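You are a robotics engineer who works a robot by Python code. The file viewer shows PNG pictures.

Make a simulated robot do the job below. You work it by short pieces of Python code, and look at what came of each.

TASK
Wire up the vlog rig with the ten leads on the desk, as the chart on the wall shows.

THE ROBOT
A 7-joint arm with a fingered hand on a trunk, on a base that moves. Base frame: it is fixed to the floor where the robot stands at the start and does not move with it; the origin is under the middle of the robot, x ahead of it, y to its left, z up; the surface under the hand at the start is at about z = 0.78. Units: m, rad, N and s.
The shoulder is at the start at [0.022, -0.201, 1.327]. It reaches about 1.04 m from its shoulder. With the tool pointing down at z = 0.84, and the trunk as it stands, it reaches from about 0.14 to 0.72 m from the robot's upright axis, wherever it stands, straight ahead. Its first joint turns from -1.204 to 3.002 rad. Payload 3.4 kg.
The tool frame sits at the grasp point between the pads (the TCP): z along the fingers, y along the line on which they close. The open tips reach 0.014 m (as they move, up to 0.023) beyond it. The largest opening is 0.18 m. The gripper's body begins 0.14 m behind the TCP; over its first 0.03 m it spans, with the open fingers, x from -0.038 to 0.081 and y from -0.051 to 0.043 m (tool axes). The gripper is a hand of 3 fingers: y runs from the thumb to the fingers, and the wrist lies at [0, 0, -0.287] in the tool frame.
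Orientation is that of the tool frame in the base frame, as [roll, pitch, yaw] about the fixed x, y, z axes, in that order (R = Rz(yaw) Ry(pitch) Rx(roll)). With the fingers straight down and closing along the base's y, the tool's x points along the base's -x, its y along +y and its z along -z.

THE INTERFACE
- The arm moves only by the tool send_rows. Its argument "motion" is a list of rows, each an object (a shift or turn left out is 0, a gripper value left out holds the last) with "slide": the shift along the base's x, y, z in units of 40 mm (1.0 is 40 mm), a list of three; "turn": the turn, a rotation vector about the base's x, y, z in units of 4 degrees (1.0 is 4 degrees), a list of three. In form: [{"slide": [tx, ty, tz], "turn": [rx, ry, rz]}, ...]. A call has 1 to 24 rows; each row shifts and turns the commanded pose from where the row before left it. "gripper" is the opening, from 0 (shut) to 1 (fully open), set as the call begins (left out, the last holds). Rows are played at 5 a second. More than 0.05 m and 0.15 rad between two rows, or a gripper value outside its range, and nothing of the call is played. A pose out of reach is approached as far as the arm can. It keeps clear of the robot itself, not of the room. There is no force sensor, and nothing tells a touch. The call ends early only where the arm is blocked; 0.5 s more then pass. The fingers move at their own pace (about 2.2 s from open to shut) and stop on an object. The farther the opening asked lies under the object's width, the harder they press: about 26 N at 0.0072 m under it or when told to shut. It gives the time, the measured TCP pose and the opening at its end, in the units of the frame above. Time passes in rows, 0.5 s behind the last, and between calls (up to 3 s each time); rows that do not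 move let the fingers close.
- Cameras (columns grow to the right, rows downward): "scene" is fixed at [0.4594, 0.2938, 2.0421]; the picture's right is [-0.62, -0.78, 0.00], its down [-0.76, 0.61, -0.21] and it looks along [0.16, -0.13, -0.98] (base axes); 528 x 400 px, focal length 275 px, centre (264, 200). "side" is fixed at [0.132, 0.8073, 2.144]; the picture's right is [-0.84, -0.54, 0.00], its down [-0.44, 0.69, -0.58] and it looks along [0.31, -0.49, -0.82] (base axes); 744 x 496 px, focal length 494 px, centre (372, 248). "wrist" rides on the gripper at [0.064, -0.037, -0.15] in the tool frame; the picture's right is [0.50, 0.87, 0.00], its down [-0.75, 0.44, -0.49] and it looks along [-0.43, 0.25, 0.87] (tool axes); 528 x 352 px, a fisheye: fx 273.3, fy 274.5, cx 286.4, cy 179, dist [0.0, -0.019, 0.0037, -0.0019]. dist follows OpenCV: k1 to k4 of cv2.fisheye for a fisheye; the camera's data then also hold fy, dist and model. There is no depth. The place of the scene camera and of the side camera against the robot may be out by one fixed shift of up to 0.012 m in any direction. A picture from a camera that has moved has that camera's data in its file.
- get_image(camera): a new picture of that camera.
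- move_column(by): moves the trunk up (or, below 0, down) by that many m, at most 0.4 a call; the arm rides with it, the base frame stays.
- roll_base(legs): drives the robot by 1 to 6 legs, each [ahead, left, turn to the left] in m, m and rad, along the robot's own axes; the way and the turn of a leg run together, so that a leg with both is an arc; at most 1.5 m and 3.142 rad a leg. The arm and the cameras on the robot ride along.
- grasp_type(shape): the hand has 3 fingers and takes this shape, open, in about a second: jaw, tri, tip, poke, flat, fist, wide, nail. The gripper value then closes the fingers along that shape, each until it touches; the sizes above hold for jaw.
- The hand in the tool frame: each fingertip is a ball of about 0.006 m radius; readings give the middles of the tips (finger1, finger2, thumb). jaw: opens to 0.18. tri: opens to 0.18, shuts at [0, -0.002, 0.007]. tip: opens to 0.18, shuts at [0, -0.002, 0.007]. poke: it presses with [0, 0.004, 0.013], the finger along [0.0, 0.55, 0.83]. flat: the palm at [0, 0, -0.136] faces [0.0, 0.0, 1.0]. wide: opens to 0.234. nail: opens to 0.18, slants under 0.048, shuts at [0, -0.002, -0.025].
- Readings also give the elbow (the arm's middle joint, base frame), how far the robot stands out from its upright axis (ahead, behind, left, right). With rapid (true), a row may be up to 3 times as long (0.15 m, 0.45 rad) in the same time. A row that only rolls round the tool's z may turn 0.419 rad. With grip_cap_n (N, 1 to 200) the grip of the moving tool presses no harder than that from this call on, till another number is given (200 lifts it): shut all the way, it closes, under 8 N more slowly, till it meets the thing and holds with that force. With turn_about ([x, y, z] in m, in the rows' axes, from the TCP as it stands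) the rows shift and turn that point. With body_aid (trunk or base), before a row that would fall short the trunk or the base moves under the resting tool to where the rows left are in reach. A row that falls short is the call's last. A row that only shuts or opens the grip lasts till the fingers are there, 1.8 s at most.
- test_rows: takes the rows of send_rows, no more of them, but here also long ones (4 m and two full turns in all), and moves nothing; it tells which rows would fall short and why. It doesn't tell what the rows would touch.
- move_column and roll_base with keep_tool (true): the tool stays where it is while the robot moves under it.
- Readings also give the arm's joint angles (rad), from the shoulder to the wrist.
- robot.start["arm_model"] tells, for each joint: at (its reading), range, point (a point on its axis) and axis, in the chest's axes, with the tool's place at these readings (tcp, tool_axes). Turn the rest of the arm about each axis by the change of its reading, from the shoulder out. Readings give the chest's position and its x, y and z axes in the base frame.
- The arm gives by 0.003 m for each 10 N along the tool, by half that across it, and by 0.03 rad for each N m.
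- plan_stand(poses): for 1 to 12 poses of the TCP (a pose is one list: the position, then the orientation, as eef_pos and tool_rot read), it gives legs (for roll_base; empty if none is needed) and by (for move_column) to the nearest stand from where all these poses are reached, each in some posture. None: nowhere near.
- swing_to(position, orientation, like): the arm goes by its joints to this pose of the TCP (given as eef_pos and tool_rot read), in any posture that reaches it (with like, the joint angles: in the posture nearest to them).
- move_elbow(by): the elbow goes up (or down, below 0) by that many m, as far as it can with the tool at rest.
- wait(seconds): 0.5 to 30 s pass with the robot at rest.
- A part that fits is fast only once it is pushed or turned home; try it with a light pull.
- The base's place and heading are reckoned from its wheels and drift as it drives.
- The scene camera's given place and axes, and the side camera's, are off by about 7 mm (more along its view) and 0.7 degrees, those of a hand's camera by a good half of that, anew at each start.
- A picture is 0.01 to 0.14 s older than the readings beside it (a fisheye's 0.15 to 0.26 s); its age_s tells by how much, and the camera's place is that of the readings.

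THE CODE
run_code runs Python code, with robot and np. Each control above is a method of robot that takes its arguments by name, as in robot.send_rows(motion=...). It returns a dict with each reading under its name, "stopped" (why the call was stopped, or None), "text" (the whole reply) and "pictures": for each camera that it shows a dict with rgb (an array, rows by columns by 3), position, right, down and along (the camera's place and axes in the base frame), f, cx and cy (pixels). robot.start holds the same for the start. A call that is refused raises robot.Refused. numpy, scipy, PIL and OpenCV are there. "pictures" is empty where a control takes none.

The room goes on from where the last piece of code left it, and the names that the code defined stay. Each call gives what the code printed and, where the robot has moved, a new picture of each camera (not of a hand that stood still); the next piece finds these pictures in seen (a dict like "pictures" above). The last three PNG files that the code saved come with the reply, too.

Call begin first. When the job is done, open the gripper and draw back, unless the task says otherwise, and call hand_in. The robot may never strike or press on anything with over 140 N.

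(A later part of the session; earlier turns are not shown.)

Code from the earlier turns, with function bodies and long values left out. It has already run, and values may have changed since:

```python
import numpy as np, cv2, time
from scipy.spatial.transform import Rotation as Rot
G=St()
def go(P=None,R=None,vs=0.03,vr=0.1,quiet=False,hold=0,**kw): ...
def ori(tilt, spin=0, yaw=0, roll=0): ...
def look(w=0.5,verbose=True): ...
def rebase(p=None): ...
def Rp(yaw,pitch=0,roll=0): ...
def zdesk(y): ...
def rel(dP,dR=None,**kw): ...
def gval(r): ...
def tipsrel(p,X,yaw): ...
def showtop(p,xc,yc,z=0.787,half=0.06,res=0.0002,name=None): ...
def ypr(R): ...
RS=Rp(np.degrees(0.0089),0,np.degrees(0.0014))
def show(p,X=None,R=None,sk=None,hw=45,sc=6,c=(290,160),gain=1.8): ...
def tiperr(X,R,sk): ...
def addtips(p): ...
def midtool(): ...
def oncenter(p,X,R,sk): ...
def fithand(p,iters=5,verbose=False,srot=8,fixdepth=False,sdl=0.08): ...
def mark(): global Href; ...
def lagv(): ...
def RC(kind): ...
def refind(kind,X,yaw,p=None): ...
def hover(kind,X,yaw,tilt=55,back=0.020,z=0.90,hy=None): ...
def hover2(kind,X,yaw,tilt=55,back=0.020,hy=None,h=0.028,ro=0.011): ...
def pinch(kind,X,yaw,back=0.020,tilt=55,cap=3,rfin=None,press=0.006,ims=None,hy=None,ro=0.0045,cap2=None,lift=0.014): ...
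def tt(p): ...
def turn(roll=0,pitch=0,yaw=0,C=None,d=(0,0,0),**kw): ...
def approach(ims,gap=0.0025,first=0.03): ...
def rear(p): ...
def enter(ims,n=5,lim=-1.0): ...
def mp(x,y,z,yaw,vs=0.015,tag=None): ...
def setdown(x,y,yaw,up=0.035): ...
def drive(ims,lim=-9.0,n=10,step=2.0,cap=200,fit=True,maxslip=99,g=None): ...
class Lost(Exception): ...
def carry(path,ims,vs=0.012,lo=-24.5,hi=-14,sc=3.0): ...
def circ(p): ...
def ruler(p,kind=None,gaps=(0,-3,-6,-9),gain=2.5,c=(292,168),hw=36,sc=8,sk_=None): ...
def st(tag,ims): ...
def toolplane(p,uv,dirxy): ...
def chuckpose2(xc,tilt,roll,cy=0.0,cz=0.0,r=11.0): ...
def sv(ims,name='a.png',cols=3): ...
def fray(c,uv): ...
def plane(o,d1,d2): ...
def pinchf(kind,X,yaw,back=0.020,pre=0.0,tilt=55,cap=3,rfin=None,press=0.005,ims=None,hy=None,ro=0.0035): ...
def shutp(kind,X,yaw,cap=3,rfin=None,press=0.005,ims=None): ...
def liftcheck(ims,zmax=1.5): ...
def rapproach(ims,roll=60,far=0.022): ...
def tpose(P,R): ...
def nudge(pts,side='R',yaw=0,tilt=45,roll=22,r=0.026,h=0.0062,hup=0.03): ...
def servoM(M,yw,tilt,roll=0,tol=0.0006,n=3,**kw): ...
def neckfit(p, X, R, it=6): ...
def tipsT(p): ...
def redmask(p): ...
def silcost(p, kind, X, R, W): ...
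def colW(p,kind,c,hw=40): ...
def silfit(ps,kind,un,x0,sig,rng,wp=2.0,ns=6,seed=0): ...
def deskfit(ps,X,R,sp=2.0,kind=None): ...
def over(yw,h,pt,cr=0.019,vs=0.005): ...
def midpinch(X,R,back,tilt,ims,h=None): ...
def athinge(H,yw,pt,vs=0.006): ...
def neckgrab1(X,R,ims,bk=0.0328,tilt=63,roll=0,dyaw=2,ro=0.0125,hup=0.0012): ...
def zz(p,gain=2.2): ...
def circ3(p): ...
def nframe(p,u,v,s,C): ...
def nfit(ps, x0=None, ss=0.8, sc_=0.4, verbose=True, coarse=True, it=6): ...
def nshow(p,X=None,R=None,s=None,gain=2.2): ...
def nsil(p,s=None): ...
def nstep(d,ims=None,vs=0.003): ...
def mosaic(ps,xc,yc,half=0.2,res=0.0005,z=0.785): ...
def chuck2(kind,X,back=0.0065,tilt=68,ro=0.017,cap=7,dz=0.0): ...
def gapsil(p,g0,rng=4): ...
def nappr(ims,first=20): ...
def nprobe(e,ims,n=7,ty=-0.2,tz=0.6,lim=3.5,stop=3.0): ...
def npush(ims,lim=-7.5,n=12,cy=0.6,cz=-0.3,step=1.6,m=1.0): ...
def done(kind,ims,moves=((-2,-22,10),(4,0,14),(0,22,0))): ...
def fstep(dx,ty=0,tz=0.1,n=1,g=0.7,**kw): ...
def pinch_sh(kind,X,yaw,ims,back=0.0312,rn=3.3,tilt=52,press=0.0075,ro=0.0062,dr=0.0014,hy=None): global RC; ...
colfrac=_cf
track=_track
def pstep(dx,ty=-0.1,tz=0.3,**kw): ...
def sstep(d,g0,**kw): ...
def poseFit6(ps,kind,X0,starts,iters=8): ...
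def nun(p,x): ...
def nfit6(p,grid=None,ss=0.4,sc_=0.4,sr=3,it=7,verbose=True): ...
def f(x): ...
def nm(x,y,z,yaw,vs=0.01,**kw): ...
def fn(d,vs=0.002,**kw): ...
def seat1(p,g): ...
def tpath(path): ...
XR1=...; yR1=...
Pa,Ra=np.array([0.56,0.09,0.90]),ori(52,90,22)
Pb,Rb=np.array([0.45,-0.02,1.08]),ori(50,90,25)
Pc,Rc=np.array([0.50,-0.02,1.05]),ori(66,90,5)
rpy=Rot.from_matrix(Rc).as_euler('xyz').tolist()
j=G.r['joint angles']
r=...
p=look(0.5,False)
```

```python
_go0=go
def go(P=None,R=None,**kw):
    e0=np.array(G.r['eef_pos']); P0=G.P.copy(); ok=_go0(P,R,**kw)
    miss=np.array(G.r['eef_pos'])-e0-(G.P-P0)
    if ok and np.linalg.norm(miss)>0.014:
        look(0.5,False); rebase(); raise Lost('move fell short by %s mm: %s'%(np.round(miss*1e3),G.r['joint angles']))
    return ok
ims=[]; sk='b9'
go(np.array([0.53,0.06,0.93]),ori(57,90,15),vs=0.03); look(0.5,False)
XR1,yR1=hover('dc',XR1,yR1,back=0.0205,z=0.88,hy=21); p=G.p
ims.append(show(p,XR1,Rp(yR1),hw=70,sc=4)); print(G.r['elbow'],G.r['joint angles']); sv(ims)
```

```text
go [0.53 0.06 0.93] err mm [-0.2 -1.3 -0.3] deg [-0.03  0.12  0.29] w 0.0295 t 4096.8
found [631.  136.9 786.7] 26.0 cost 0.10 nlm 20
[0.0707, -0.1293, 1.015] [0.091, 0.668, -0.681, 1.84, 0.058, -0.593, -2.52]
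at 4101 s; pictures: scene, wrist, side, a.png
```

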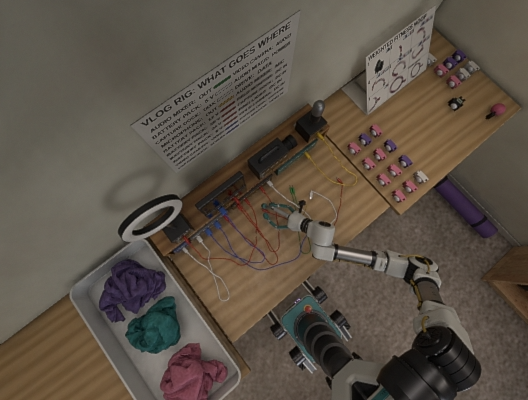

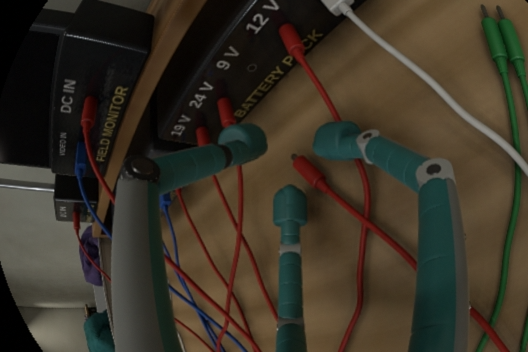

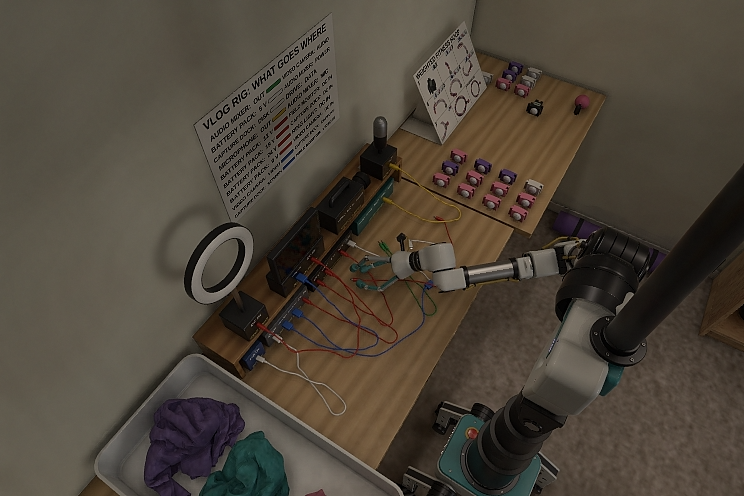

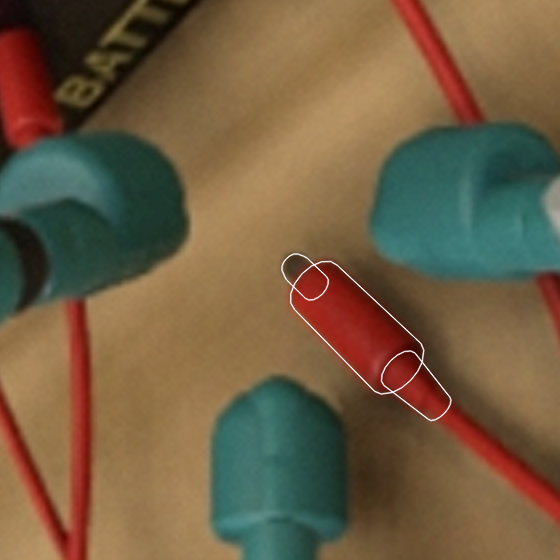

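```python
def grab2(kind,X,yaw,back,ims,hy=None,press=0.005,rfin=None,ro=0.004,tilt=55):
    Xf,Rf=pinch(kind,X,yaw,back=back,cap=3,ims=ims,press=press,lift=0,ro=ro,hy=hy,rfin=rfin,tilt=tilt); t0=tt(G.p)
    rel([0,0,0.003],vs=0.003); p=look(0.5,False); t1=tt(p)
    rel([0,0,0.003],vs=0.003); G.ft=[[],[],[]]; G.tz=0.3; G.ty=0.7; p=look(0.5,False); X,R=track(p,5); t2=tt(p)
    st=np.abs(np.array(t1)-t2).max()<0.15
    print('h %.1f'%((X[2]-zdesk(X[1]))*1e3),np.round(ypr(R),1),tipsrel(p,X,ypr(R)[0]),t2,G.r['width'],'STEADY' if st else 'JITTER','col',colfrac(p,X,R)); ims.append(show(p,X,R))
    return st,p,X,R
ims=[]
try:
    st,p,X,R=grab2('dc',XR1,yR1,0.0205,ims,hy=23)
    if st:
        r=carry([(0.64,0.134,0.806,16),(0.658,0.129,0.8161,6),(0.678,0.1275,0.8161,0.5)],ims,vs=0.012)
        if r is not None: mark(); p,X,R=approach(ims,first=0)
finally: sv(ims[-6:])
```

```text
down [[-22.1, -12.6, 2.5], [-20.5, 15.0, 2.1], [-7.4, 0.9, 22.7]]
shut 0.0121 [[-20.7, -9.7, 1.8], [-19.9, 10.2, 0.5], [-13.5, 0.2, 12.1]] [ 1.03 -0.15 -0.  ] 0.0 lag [-0.2 -0.3  0. ]
h 12.7 [26.5  0.   0. ] [[-20.5, -9.3, 1.0], [-19.5, 10.6, -0.3], [-13.2, 0.5, 11.3]] [[10.2, 3.1, 6.5], [-9.8, 4.3, 7.1], [-0.1, -9.1, 6.1]] 0.012 STEADY col 1.0
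at [641. 133. 806.] [16.4  0.2  0. ] mid [-19.8   0.8   0.1] c 0.16 n 20
        [[10.2, 3.1, 6.5], [-9.8, 4.3, 7.1], [-0.1, -9.1, 6.1]] 0.012
at [658. 130. 817.] [ 6.3  0.7 -0. ] mid [-20.    0.9   0.1] c 0.19 n 18
        [[10.2, 3.1, 6.5], [-9.8, 4.3, 7.1], [-0.1, -9.1, 6.1]] 0.012
at [679. 129. 815.] [0.8 0.  0. ] mid [-20.5   0.7   0.7] c 0.18 n 16
        [[10.2, 3.1, 6.5], [-9.8, 4.3, 7.1], [-0.1, -9.1, 6.1]] 0.012
8 tip [-8.34 -0.99  3.  ] ypr [-1.7  4.1 -0.1] mid [-21.    0.8   0.4] oc [-5.2  0.3  0.1 -4.4] lag [15.8 -1.   1.8] c 0.24 n 15 t 4120
3 tip [-2.49 -0.49  0.61] ypr [ 0.1  1.2 -0.1] mid [-21.    0.7   0.4] oc [-1.9 -0.2 -0.1 -1. ] lag [16.3 -1.6  1.8] c 0.23 n 17 t 4122
al tip [-2.41 -0.52  0.11] ypr [ 0.5  1.1 -0.1] mid [-21.    0.7   0.4] oc [-2.1 -0.4 -0.2 -0.4] lag [16.3 -2.2  1.7] c 0.24 n 17 t 4123
al tip [-2.42 -0.71  0.44] ypr [ 0.2  1.6 -0.1] mid [-21.    0.8   0.4] oc [-1.8 -0.4 -0.2 -0.9] lag [16.3 -2.5  1.8] c 0.21 n 17 t 4124
al tip [-2.64  0.46 -0.16] ypr [-0.2 -0.  -0.1] mid [-21.    0.7   0.3] oc [-2.9  0.3  0.1  0.4] lag [16.3 -2.   1.7] c 0.21 n 15 t 4126
al tip [-2.62  0.2  -0.92] ypr [-0.1 -0.6 -0.1] mid [-21.    0.7   0.4] oc [-3.4 -0.2 -0.1  1.2] lag [16.3 -2.   1.1] c 0.20 n 16 t 4128
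at 4128 s; pictures: scene, wrist, side, a.png
```

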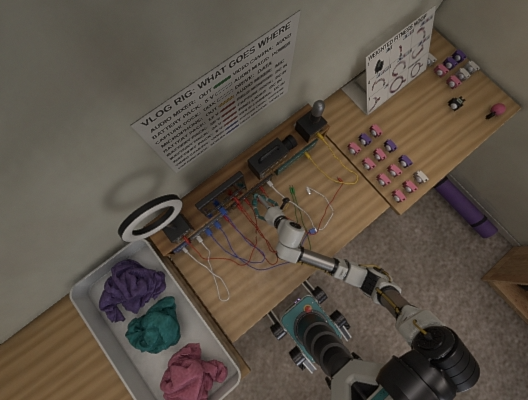

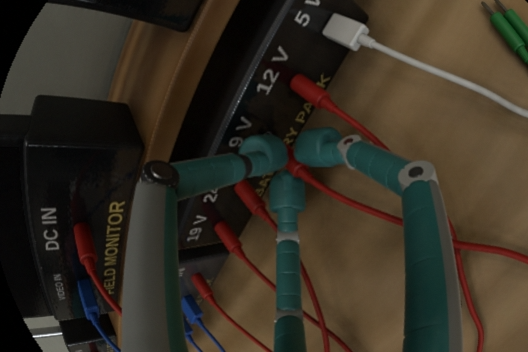

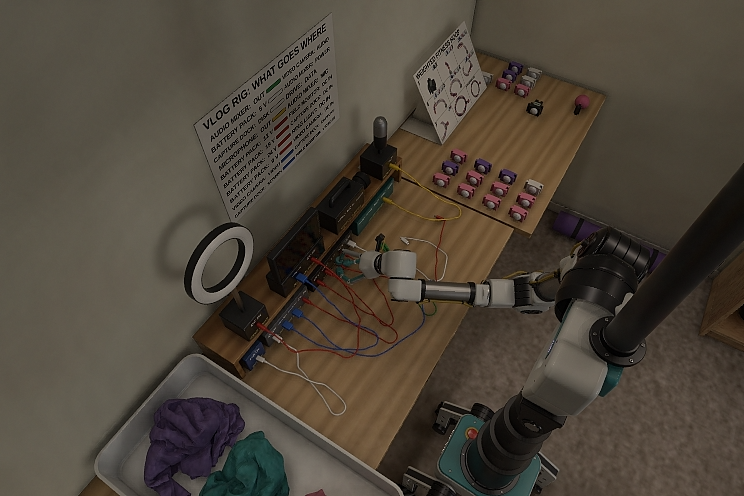

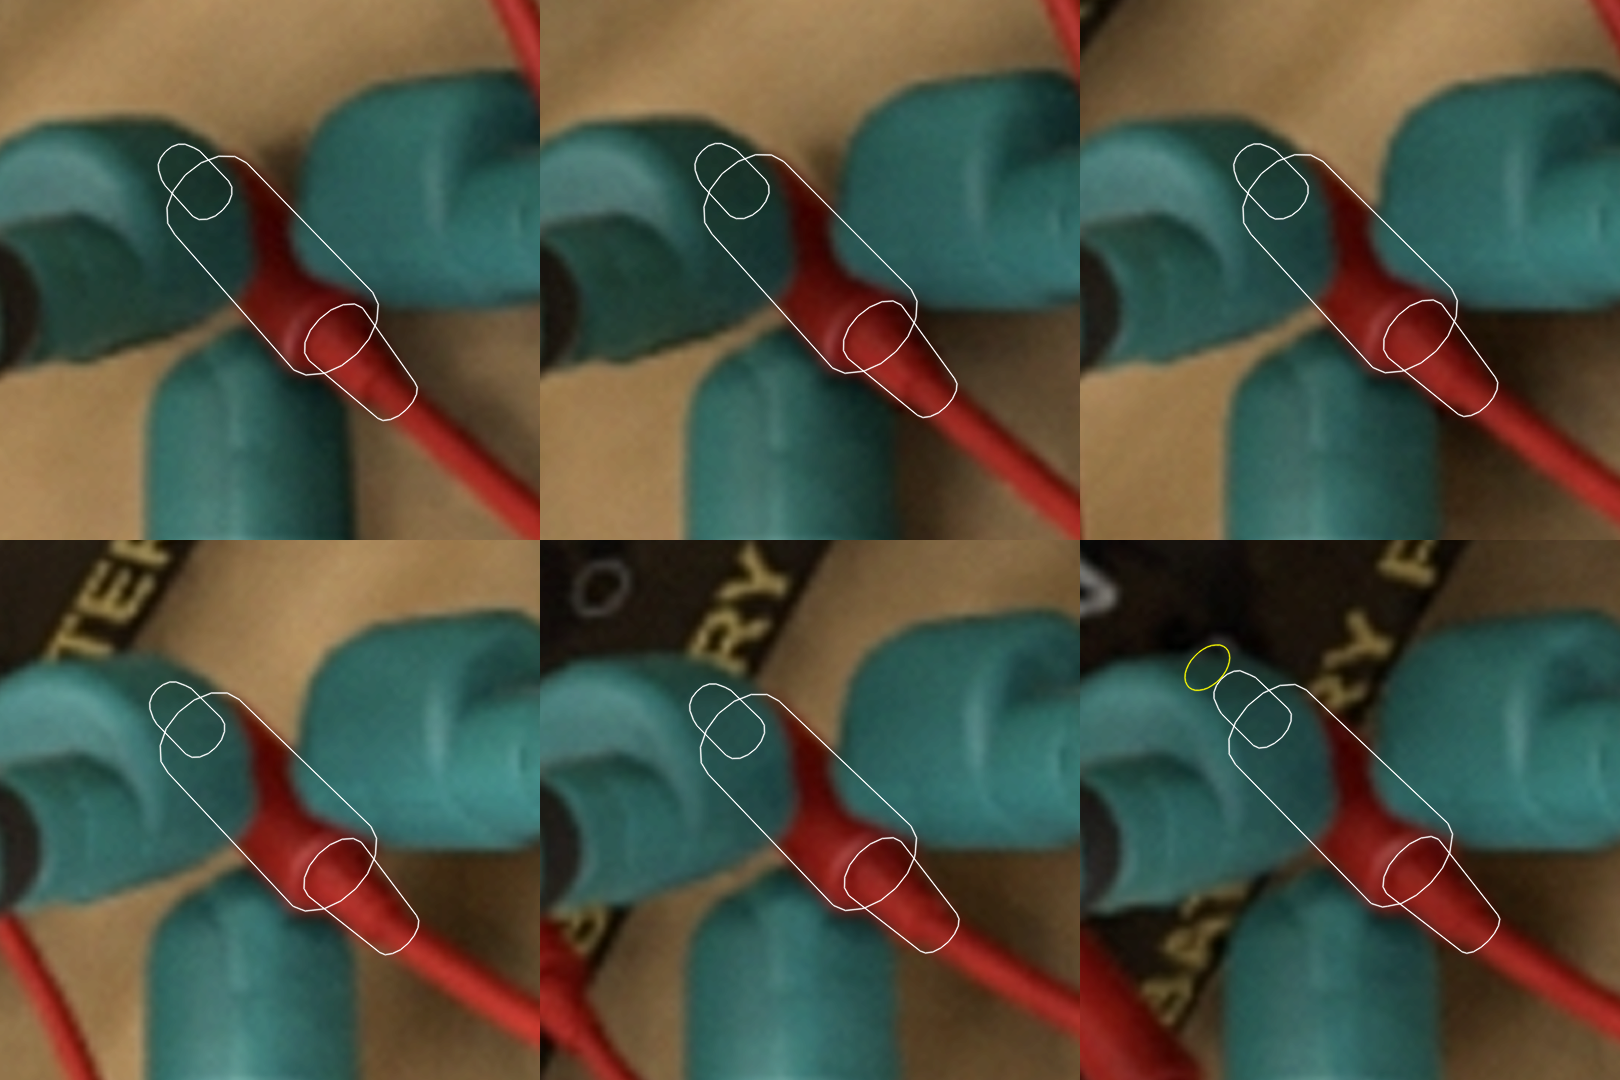

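```python
ims=[]
try:
    p,X,R=enter(ims,n=5)
finally: sv(ims)
print(np.round(ypr(RS.T@p['Rt']@ori(55,90,0).T),1))
```

```text
in tip [-0.41 -0.4  -0.21] ypr [ 0.3 -0.6 -0.1] mid [-20.9   0.8   0.3] oc [-0.4 -0.4 -0.2  0. ] lag [-0.1 -0.6 -0. ] c 0.26 n 16 t 4129
      rear [-30.7  -0.5   0. ] [-30.8  -0.6   0.1]
in tip [-0.15 -0.2   0.36] ypr [-0.9  0.5 -0.1] mid [-20.4   0.8   0.4] oc [ 0.2 -0.  -0.  -0.5] lag [-0.4 -0.1  0.2] c 0.19 n 16 t 4130
      rear [-29.9   0.3   0.2] [-30.2   0.4  -0.3]
in tip [-0.24  0.12 -1.08] ypr [-0.3 -2.2 -0.1] mid [-20.2   0.8   0.6] oc [-1.1 -0.3 -0.1  1.3] lag [-1.6  0.1  0.3] c 0.21 n 16 t 4131
      rear [-29.8   0.4   0.2] [-31.4  -0.2   1. ]
[-2.5 -6.9 -0.3]
at 4131 s; pictures: scene, wrist, side, a.png
```

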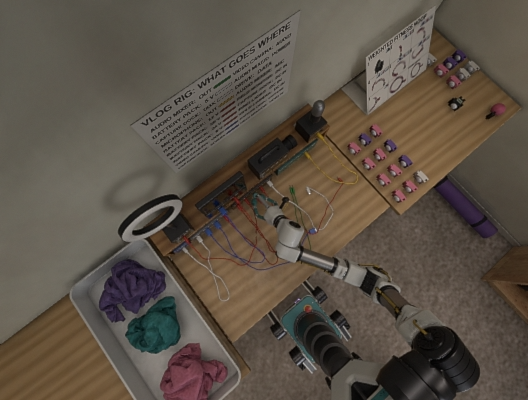

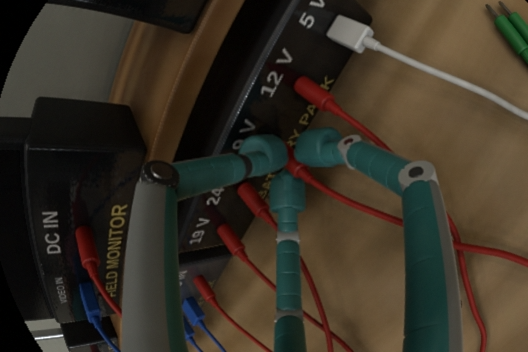

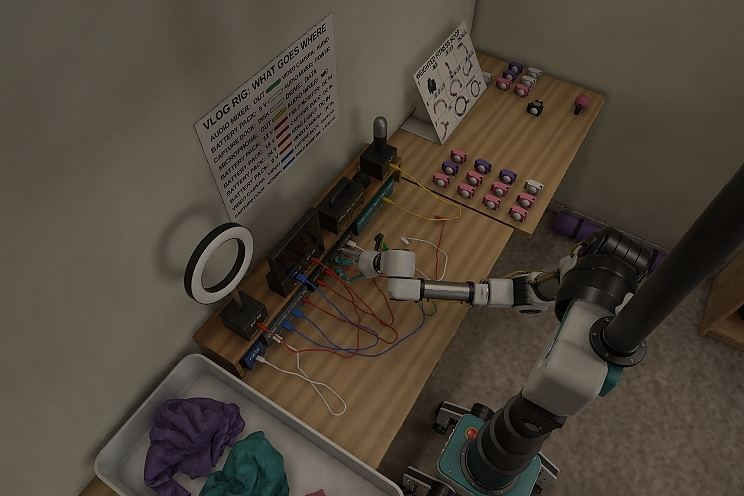

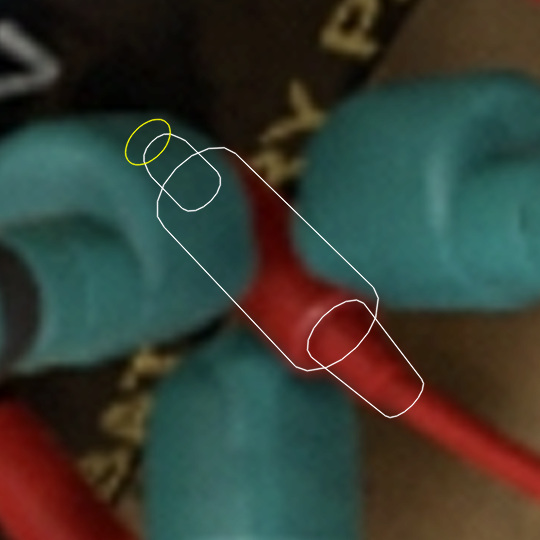

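```python
def poke(dp,dy,face,ims=None,ty=0.0,tz=0.0,go_=2.6):
    p=G.p; r=rear(p); l=lagv()
    rel(RS@np.array([min(l[0],0)+(face-1.6-r[0]),0,0])*1e-3,vs=0.003); p=look(0.5,False); r=rear(p)
    turn(pitch=dp,yaw=dy,C=p['Pt']+p['Rt']@G.Ct,d=(0,(ty-r[1])*0.7,(tz-r[2])*0.7),vs=0.003,vr=0.03); p=look(0.5,False); mark()
    for k in range(6):
        r=rear(p); rel(RS@np.array([1.0,np.clip(ty-r[1],-1,1)*0.55,np.clip(tz-r[2],-1,1)*0.55])*1e-3,vs=0.0015); p=look(0.5,False); addtips(p); X,R=fithand(p,5)
        m=R.T@(p['Pt']+p['Rt']@midtool()-X)*1e3; r=rear(p); l=lagv()
        print('  rear',np.round(r,1),'lag',np.round(l,1),'tip',np.round(tiperr(X,R,sk),1),'oc',np.round(oncenter(p,X,R,sk),1),'mid',np.round(m,1),np.round(ypr(RS.T@R)[:2],1))
        if l[0]<-1.3 or r[0]>face+go_: break
    print('hand',np.round(ypr(RS.T@p['Rt']@ori(55,90,0).T),1))
    if ims is not None: ims.append(show(p,X,R,sk,gain=3))
    return r[0]>face+go_-0.6
ims=[]
ok=poke(3.0,-1.0,-29.8,ims); sv(ims); print(ok)
```

```text
rear [-31.1  -0.5   0.4] lag [-0.2 -0.6 -0. ] tip [-1.6 -0.6 -0.1] oc [-1.5 -0.5 -0.2 -0.2] mid [-20.1   0.9   0.2] [ 0.1 -1.3]
  rear [-29.9   0.1  -0.4] lag [-0.  -0.3 -0.6] tip [ 0.3  0.  -0.5] oc [-0.  -0.2 -0.1  0.6] mid [-20.8   0.7   0.8] [-0.3  0.6]
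  rear [-29.3  -0.7   0.3] lag [-0.4 -1.1 -0.2] tip [ 1.  -0.9  2.1] oc [ 3.   0.1  0.  -3. ] mid [-20.9   0.6   0.7] [-0.5  4.1]
  rear [-28.6   0.4  -0. ] lag [-0.7 -0.4 -0.3] tip [ 1.3 -1.3  2.3] oc [ 3.7 -0.2 -0.1 -3.5] mid [-20.6   0.8   0.9] [-3.   5.6]
  rear [-27.   -0.   -0.2] lag [-0.2 -0.6 -0.5] tip [ 1.8  0.3 -0.4] oc [1.5 0.1 0.  0.6] mid [-19.6   0.8   0.7] [0.8 0.7]
hand [-3.6 -4.1 -0.1]
True
at 4138 s; pictures: scene, wrist, side, a.png
```

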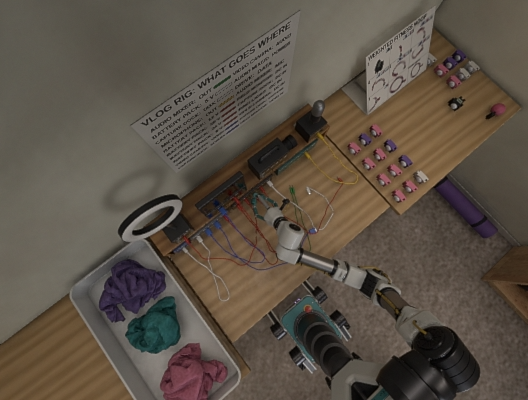

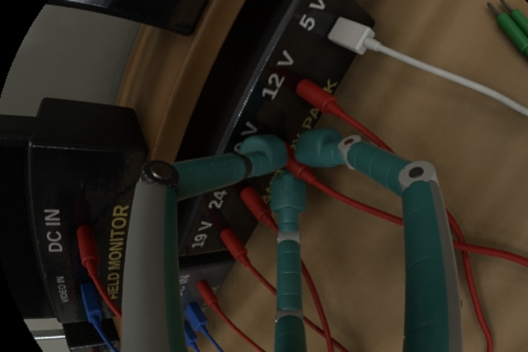

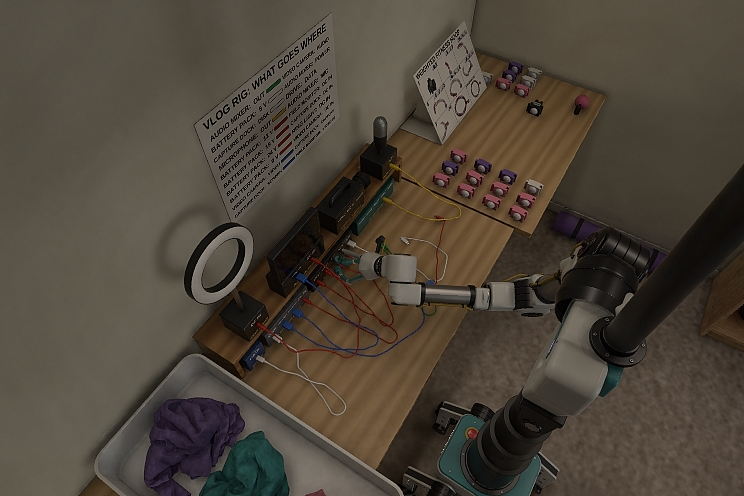

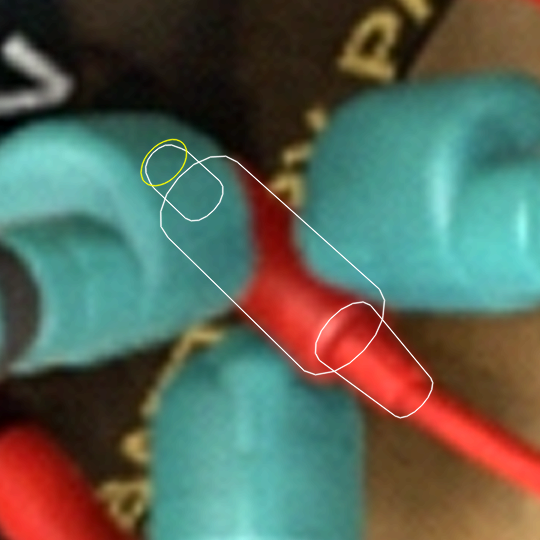

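```python
ims=[]
try:
    p,X,R=drive(ims,lim=-2.2,n=2,step=1.2,cap=3,maxslip=2.5)
    p,X,R=drive(ims,lim=-7,n=6,step=1.5,cap=8,maxslip=4.2)
finally: sv(ims)
```

```text
dr rear [-26.1  -0.1  -0.3] lag [-0.2 -0.7 -0.7] thumb -18.5 gap -9.2 slip 4.1 oc [ 1.1  0.  -1.4] ypr [-0.   3.6 -0.1] c 0.19 fz [ 0.8 -1.3] w 0.0121
dr rear [-24.3  -0.2   0.5] lag [ 0.5 -0.9 -0.2] thumb -15.0 gap -12.6 slip 9.2 oc [-9.1  0.9  9.1] ypr [15.4 -5.1 -0.1] c 0.34 fz [-0.6 -0.4] w 0.0108
at 4141 s; pictures: scene, wrist, side, a.png
```

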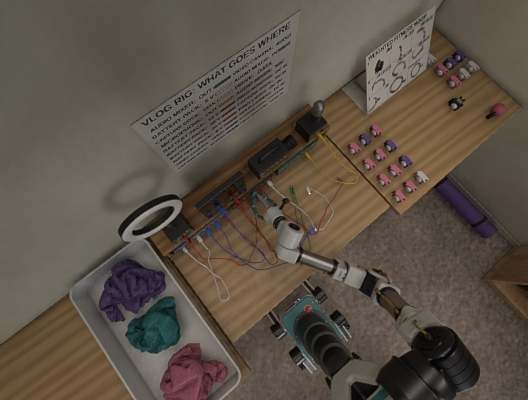

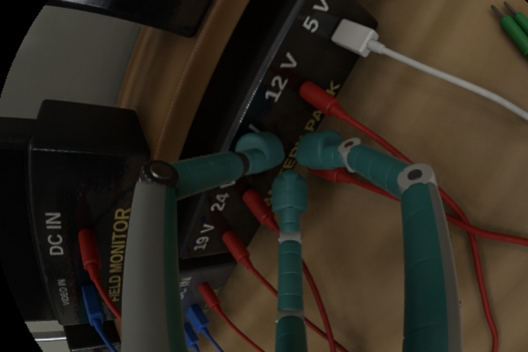

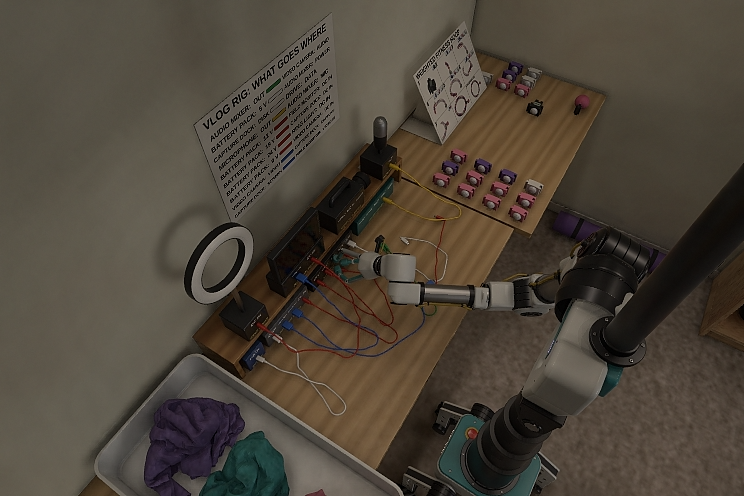

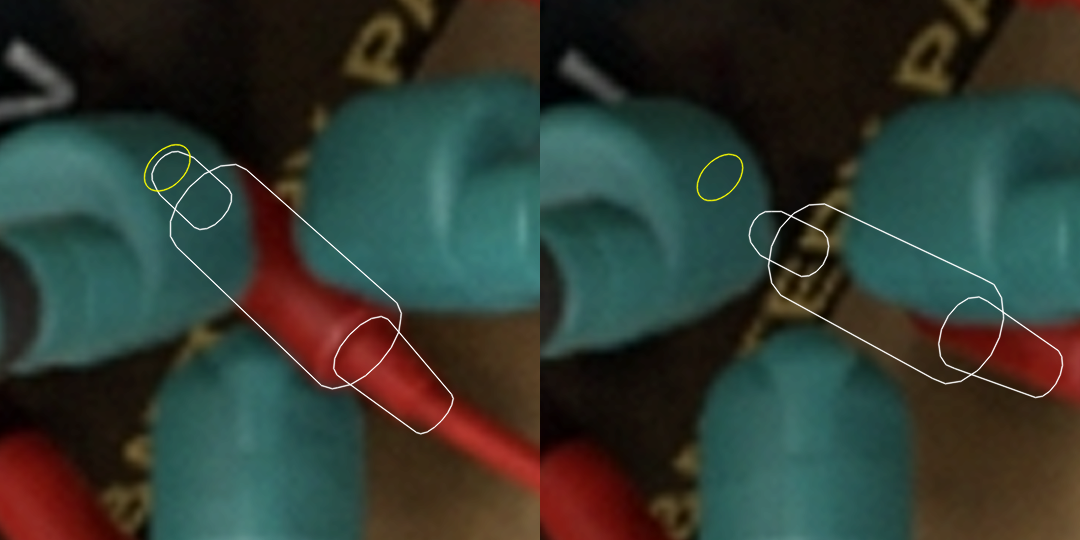

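```python
ims=[]
rel([-0.03,0,0.012],vs=0.012,gripper=gval(RC('dc')+0.011),grip_cap_n=200); p=look(0.5,False)
o=showtop(p,0.65,0.11,half=0.07,res=0.0002); sv(o)
```

```text
at 4142 s; pictures: scene, wrist, side, a.png
```

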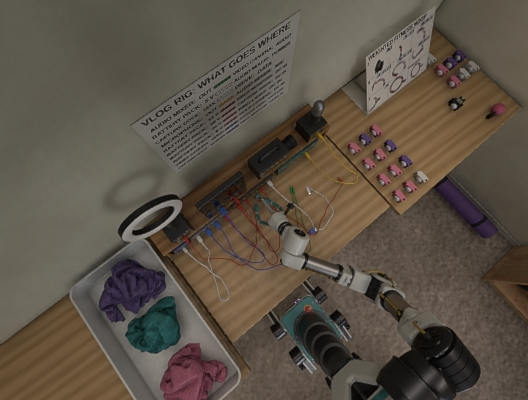

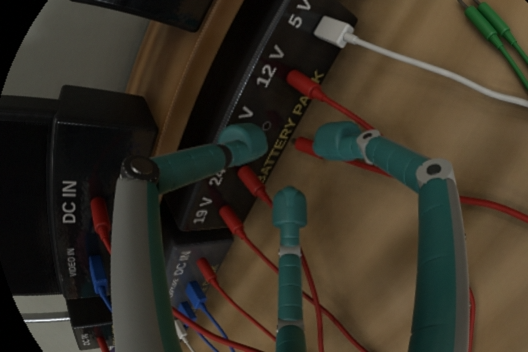

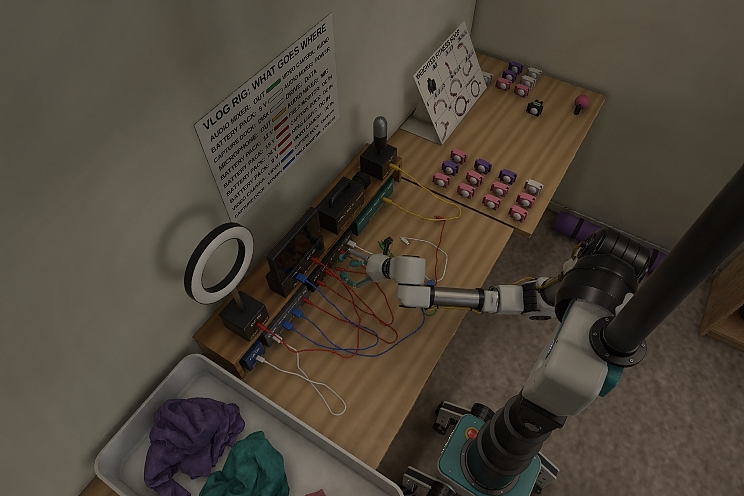

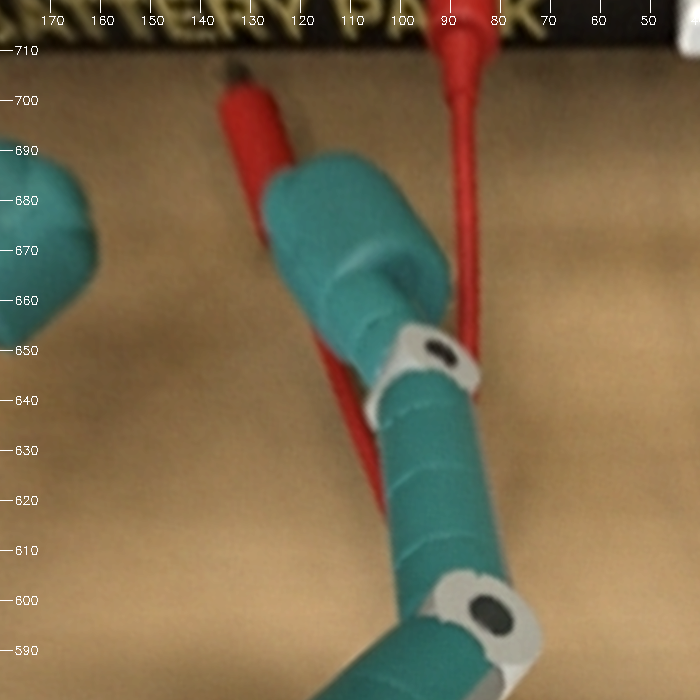

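```python
ims=[]
try:
    XR1,yR1=hover2('dc',np.array([0.699,0.131,0.787]),16,back=0.03,hy=10,ro=0.008)
    st,p,X,R=grab2('dc',XR1,yR1,0.0225,ims,hy=11)
finally: sv(ims[-6:])
```

```text
found [700.4 123.3 786.7] 16.2 cost 0.15 nlm 17
down [[-26.0, -14.6, 1.9], [-21.9, 12.8, 1.0], [-10.8, -1.7, 21.4]]
shut 0.0096 [[-20.8, -10.1, 0.6], [-19.3, 10.3, -0.5], [-11.0, -0.5, 14.3]] [-1.89 -1.56 -0.  ] -2.9 lag [ 0.3 -0.3  1.5]
h 9.6 [14.7 -0.5 -0. ] [[-20.9, -9.4, 0.2], [-18.9, 11.1, 1.9], [-10.9, -0.1, 14.4]] [[10.1, 6.1, 7.9], [-10.5, 4.3, 7.4], [0.2, -10.9, 7.4]] 0.0091 JITTER col 1.0
at 4158 s; pictures: scene, wrist, side, a.png
```

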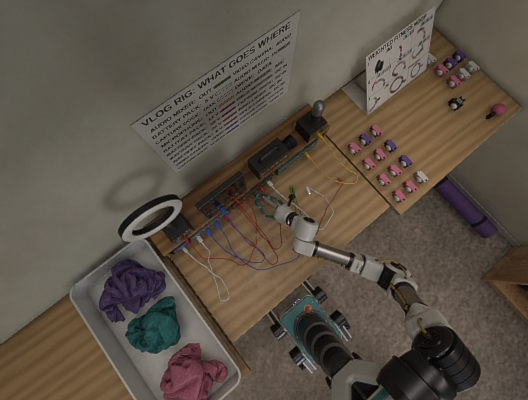

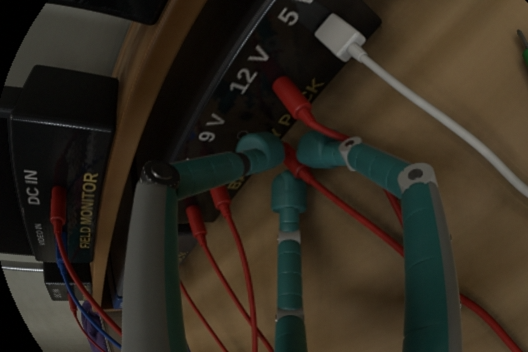

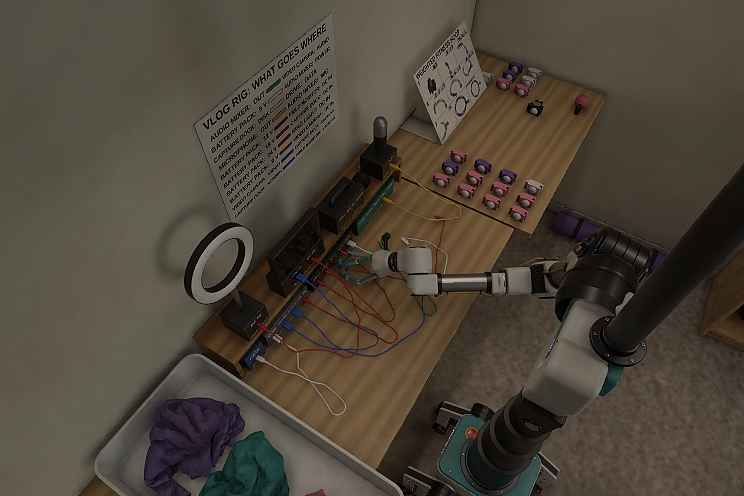

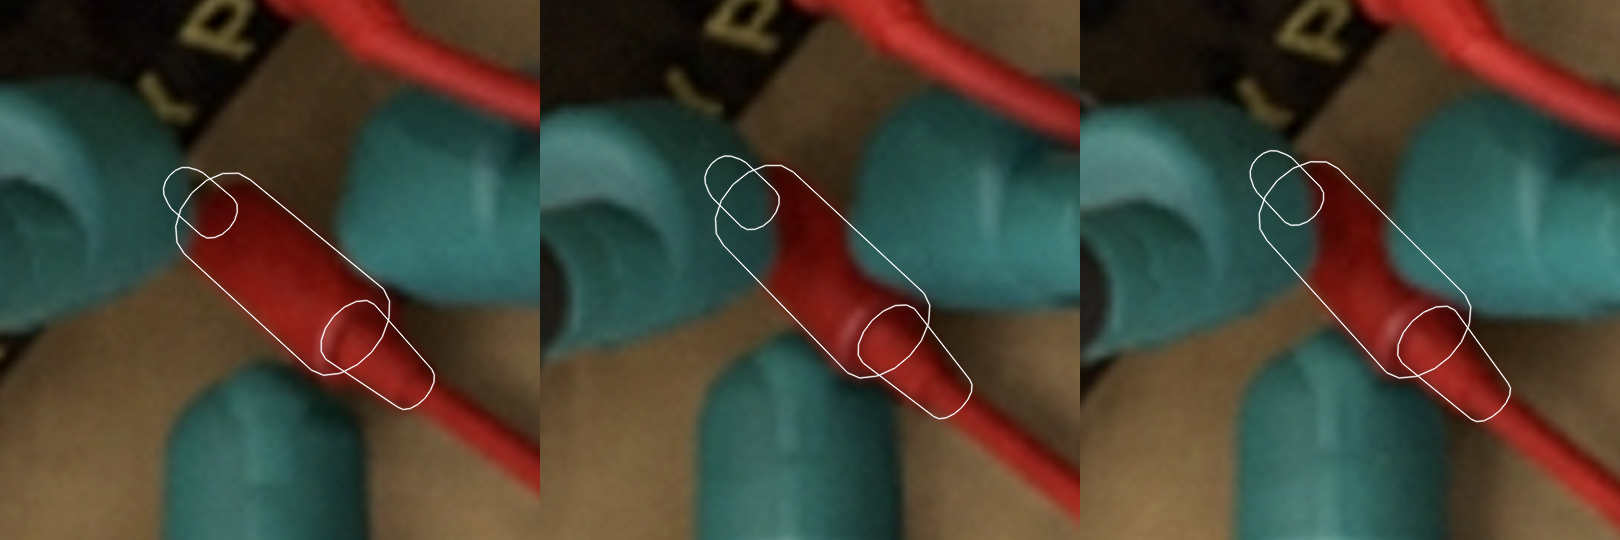

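```python
ims=[]
try:
    p,X,R=mp(0.68,0.131,0.7905,11,vs=0.01); p,X,R=mp(0.655,0.137,0.7905,8,vs=0.01); ims.append(show(p,X,R))
    p=setdown(0.655,0.137,8,up=0.022); XR1,yR1=refind('dc',np.array([0.655,0.137,0.787]),10); ims.append(show(p,XR1,Rp(yR1),hw=70,sc=4))
finally: sv(ims[-6:])
```

```text
at [679. 129. 792.] [3.6 0.7 0. ] mid [-19.9   0.6   0.9] c 0.18 n 18
at [650. 140. 792.] [16.7 10.8 -0. ] mid [-16.2   0.8   1.3] c 0.34 n 20
found [658.6 141.2 786.7] 18.0 cost 0.14 nlm 15
at 4170 s; pictures: scene, wrist, side, a.png
```

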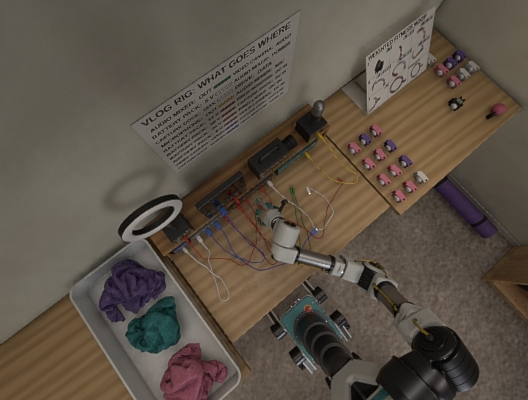

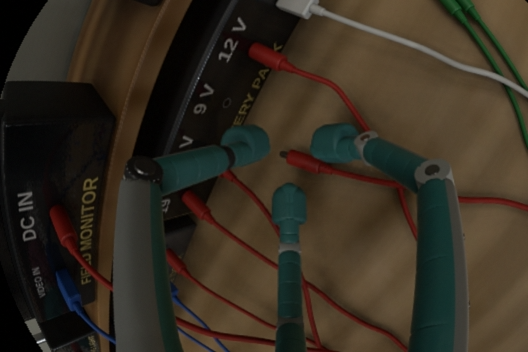

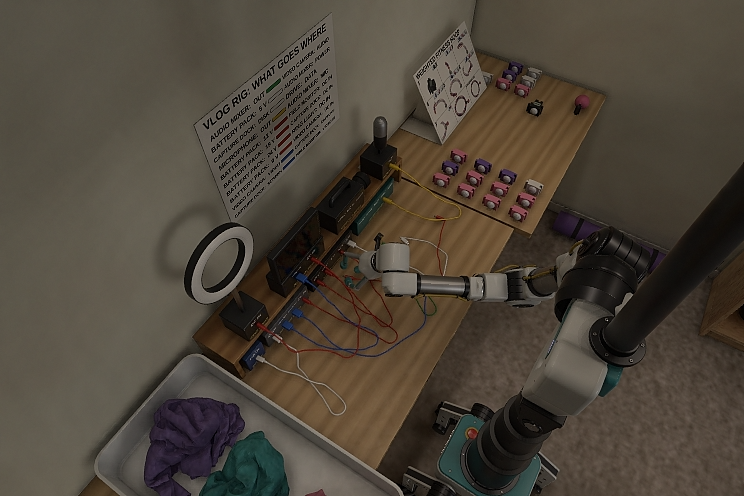

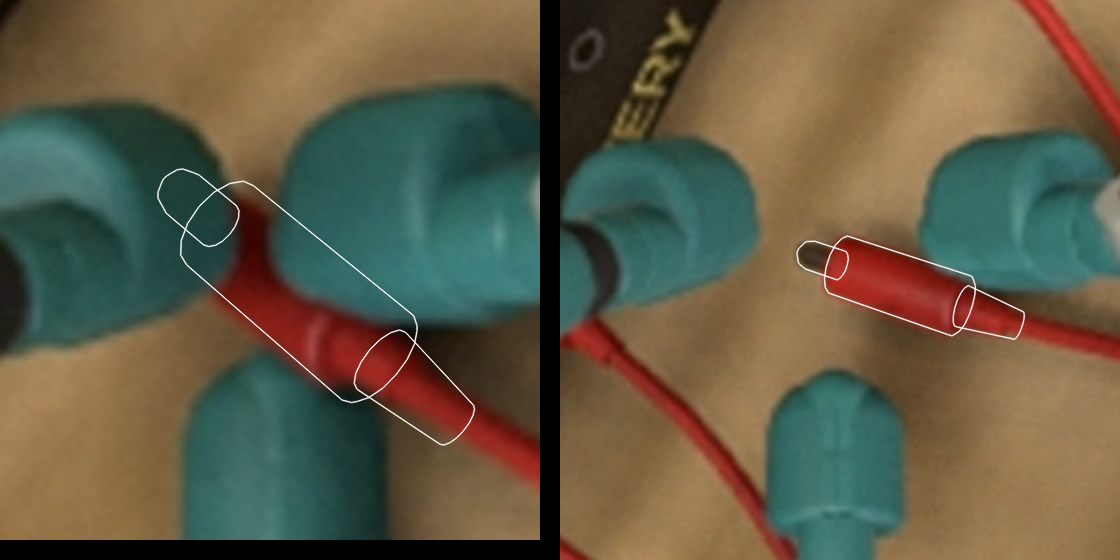

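```python
ims=[]
try:
    XR1,yR1=hover2('dc',XR1,yR1,back=0.022,hy=21,ro=0.008)
    st,p,X,R=grab2('dc',XR1,yR1,0.0222,ims,hy=yR1+4)
finally: sv(ims[-6:])
```

```text
found [658.3 141.  786.7] 18.1 cost 0.10 nlm 20
down [[-23.0, -13.0, 3.2], [-25.5, 14.7, 2.8], [-10.5, 1.9, 22.0]]
shut 0.0187 [[-22.2, -9.5, 1.6], [-23.9, 11.3, 0.9], [-14.6, 0.7, 15.9]] [-0.02  1.2  -0.  ] 3.4 lag [-0.1 -0.4  0.6]
h 11.2 [20.5 -0.5  0. ] [[-22.0, -9.7, 0.9], [-23.4, 11.5, 1.2], [-14.1, 0.9, 16.2]] [[10.3, 5.1, 6.8], [-11.0, 5.4, 5.9], [-0.2, -12.1, 4.7]] 0.0187 STEADY col 1.0
at 4188 s; pictures: scene, wrist, side, a.png
```

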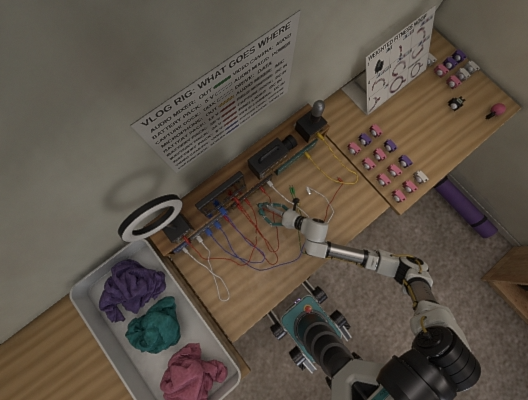

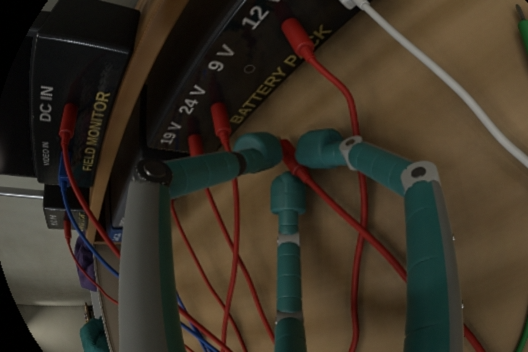

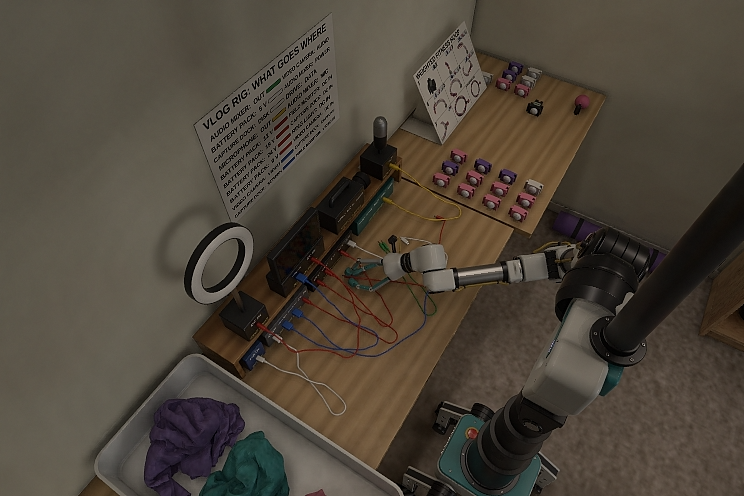

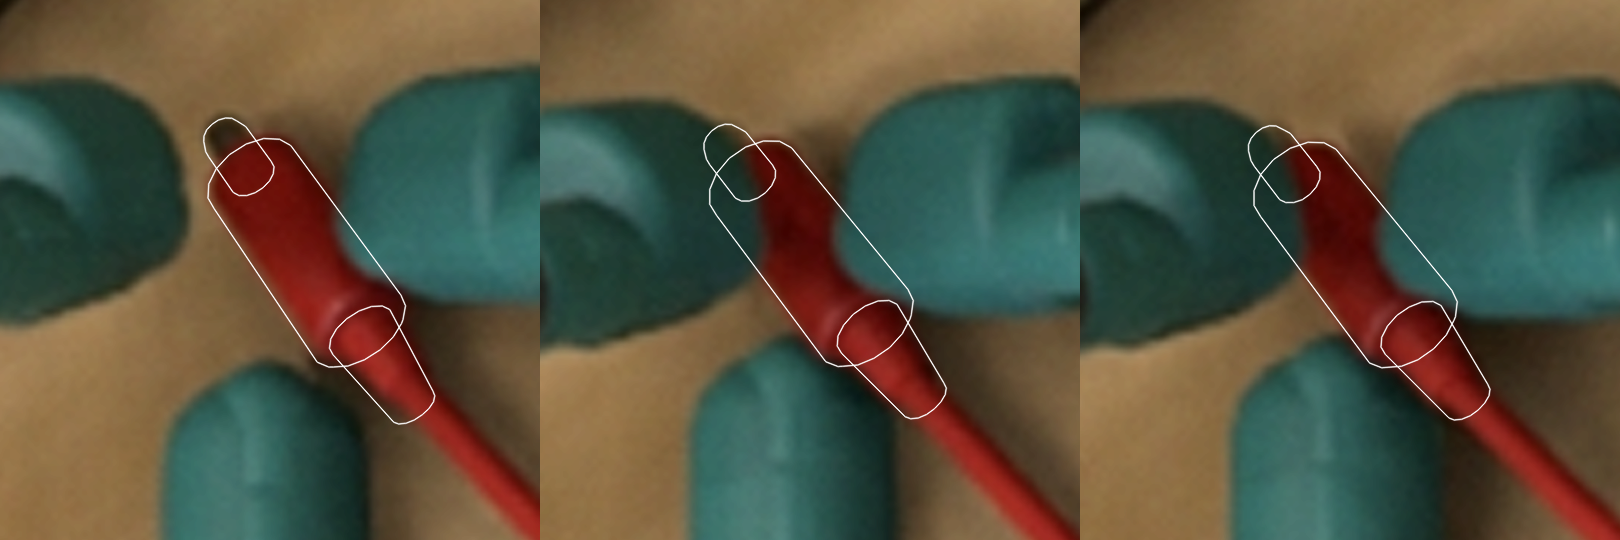

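```python
ims=[]
rel([0,0,-0.003],vs=0.003); rel([0,0,0],grip_cap_n=8,hold=2); p=look(0.5,False); print(tt(p),G.r['width']); rel([0,0,0],grip_cap_n=3,hold=1); p=look(0.5,False); print(tt(p),G.r['width'])
rel([0,0,0.004],vs=0.004); G.ft=[[],[],[]]; p=look(0.5,False); X,R=track(p,5); print('h %.1f'%((X[2]-zdesk(X[1]))*1e3),np.round(ypr(R),1),tipsrel(p,X,ypr(R)[0]),tt(p),G.r['width']); ims.append(show(p,X,R,gain=2.6)); sv(ims)
```

```text
[[12.2, 8.0, 9.0], [-10.1, 4.6, 8.4], [-0.2, -10.8, 7.3]] 0.0089
[[10.0, 5.9, 7.0], [-10.7, 6.1, 7.3], [-0.2, -10.8, 7.3]] 0.0096
h 11.2 [21.5  0.4  0. ] [[-23.0, -9.4, 0.2], [-23.3, 10.9, 0.8], [-13.3, 0.8, 14.1]] [[10.0, 6.1, 7.3], [-10.3, 5.8, 6.7], [-0.2, -10.8, 7.3]] 0.0091
at 4195 s; pictures: scene, wrist, side, a.png
```

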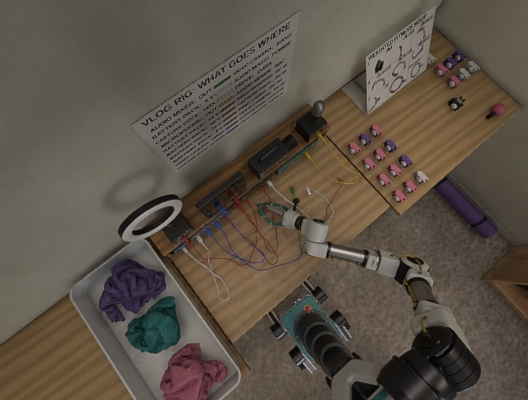

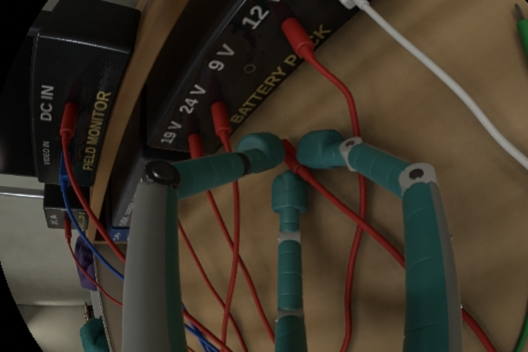

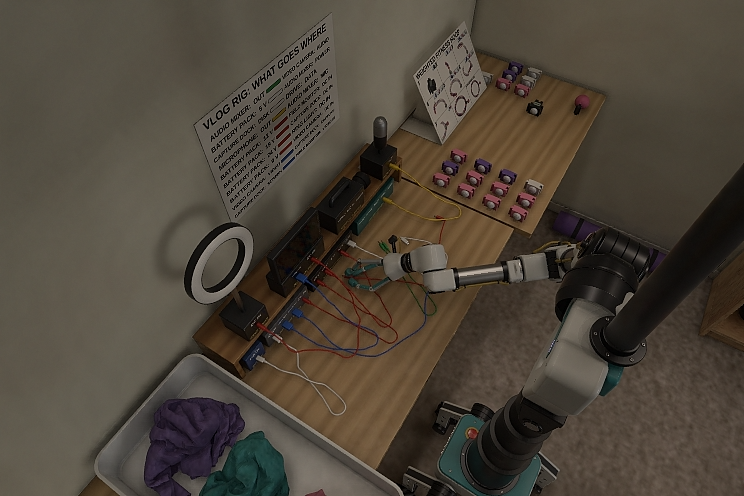

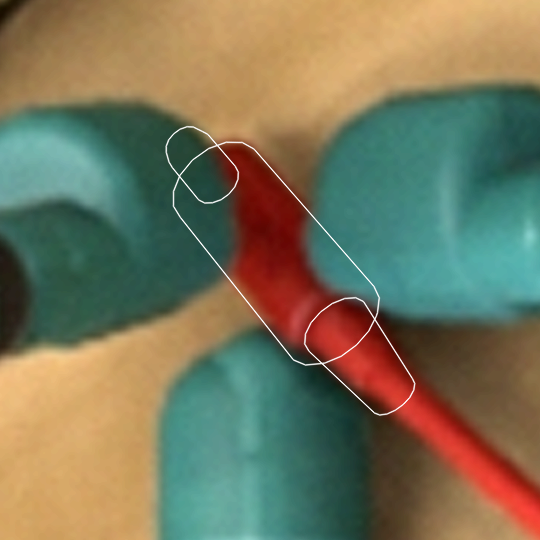

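```python
ims=[]
try:
    r=carry([(0.668,0.134,0.808,10),(0.682,0.1278,0.8161,0.5)],ims,vs=0.012,lo=-25.5)
    if r is not None:
        mark(); p,X,R=approach(ims,first=0); print(np.round(ypr(RS.T@p['Rt']@ori(55,90,0).T),1))
finally: sv(ims[-6:])
```

```text
at [669. 135. 807.] [12.3 -0.7 -0. ] mid [-23.7   0.8   0.9] c 0.21 n 18
        [[10.0, 6.3, 6.9], [-10.3, 5.8, 6.7], [-0.2, -10.8, 7.3]] 0.0092
at [683. 128. 820.] [0.2 6.3 0. ] mid [-24.    1.    1.7] c 0.27 n 16
        [[10.0, 6.3, 6.9], [-10.3, 5.8, 6.7], [-0.2, -10.8, 7.3]] 0.0092
8 tip [-9.3   0.47 -2.35] ypr [ 0.7 -3.3 -0.1] mid [-24.   1.   1.] oc [-11.2  -0.5  -0.2   3. ] lag [12.6 -0.6 -1.8] c 0.22 n 16 t 4201
3 tip [-1.77 -0.15 -0.06] ypr [ 1.  -0.7 -0.1] mid [-24.2   0.9   0.8] oc [-1.8 -0.1 -0.1 -0. ] lag [13.4 -1.3 -1.5] c 0.30 n 18 t 4203
[-2.2 -2.9 -0.1]
at 4203 s; pictures: scene, wrist, side, a.png
```

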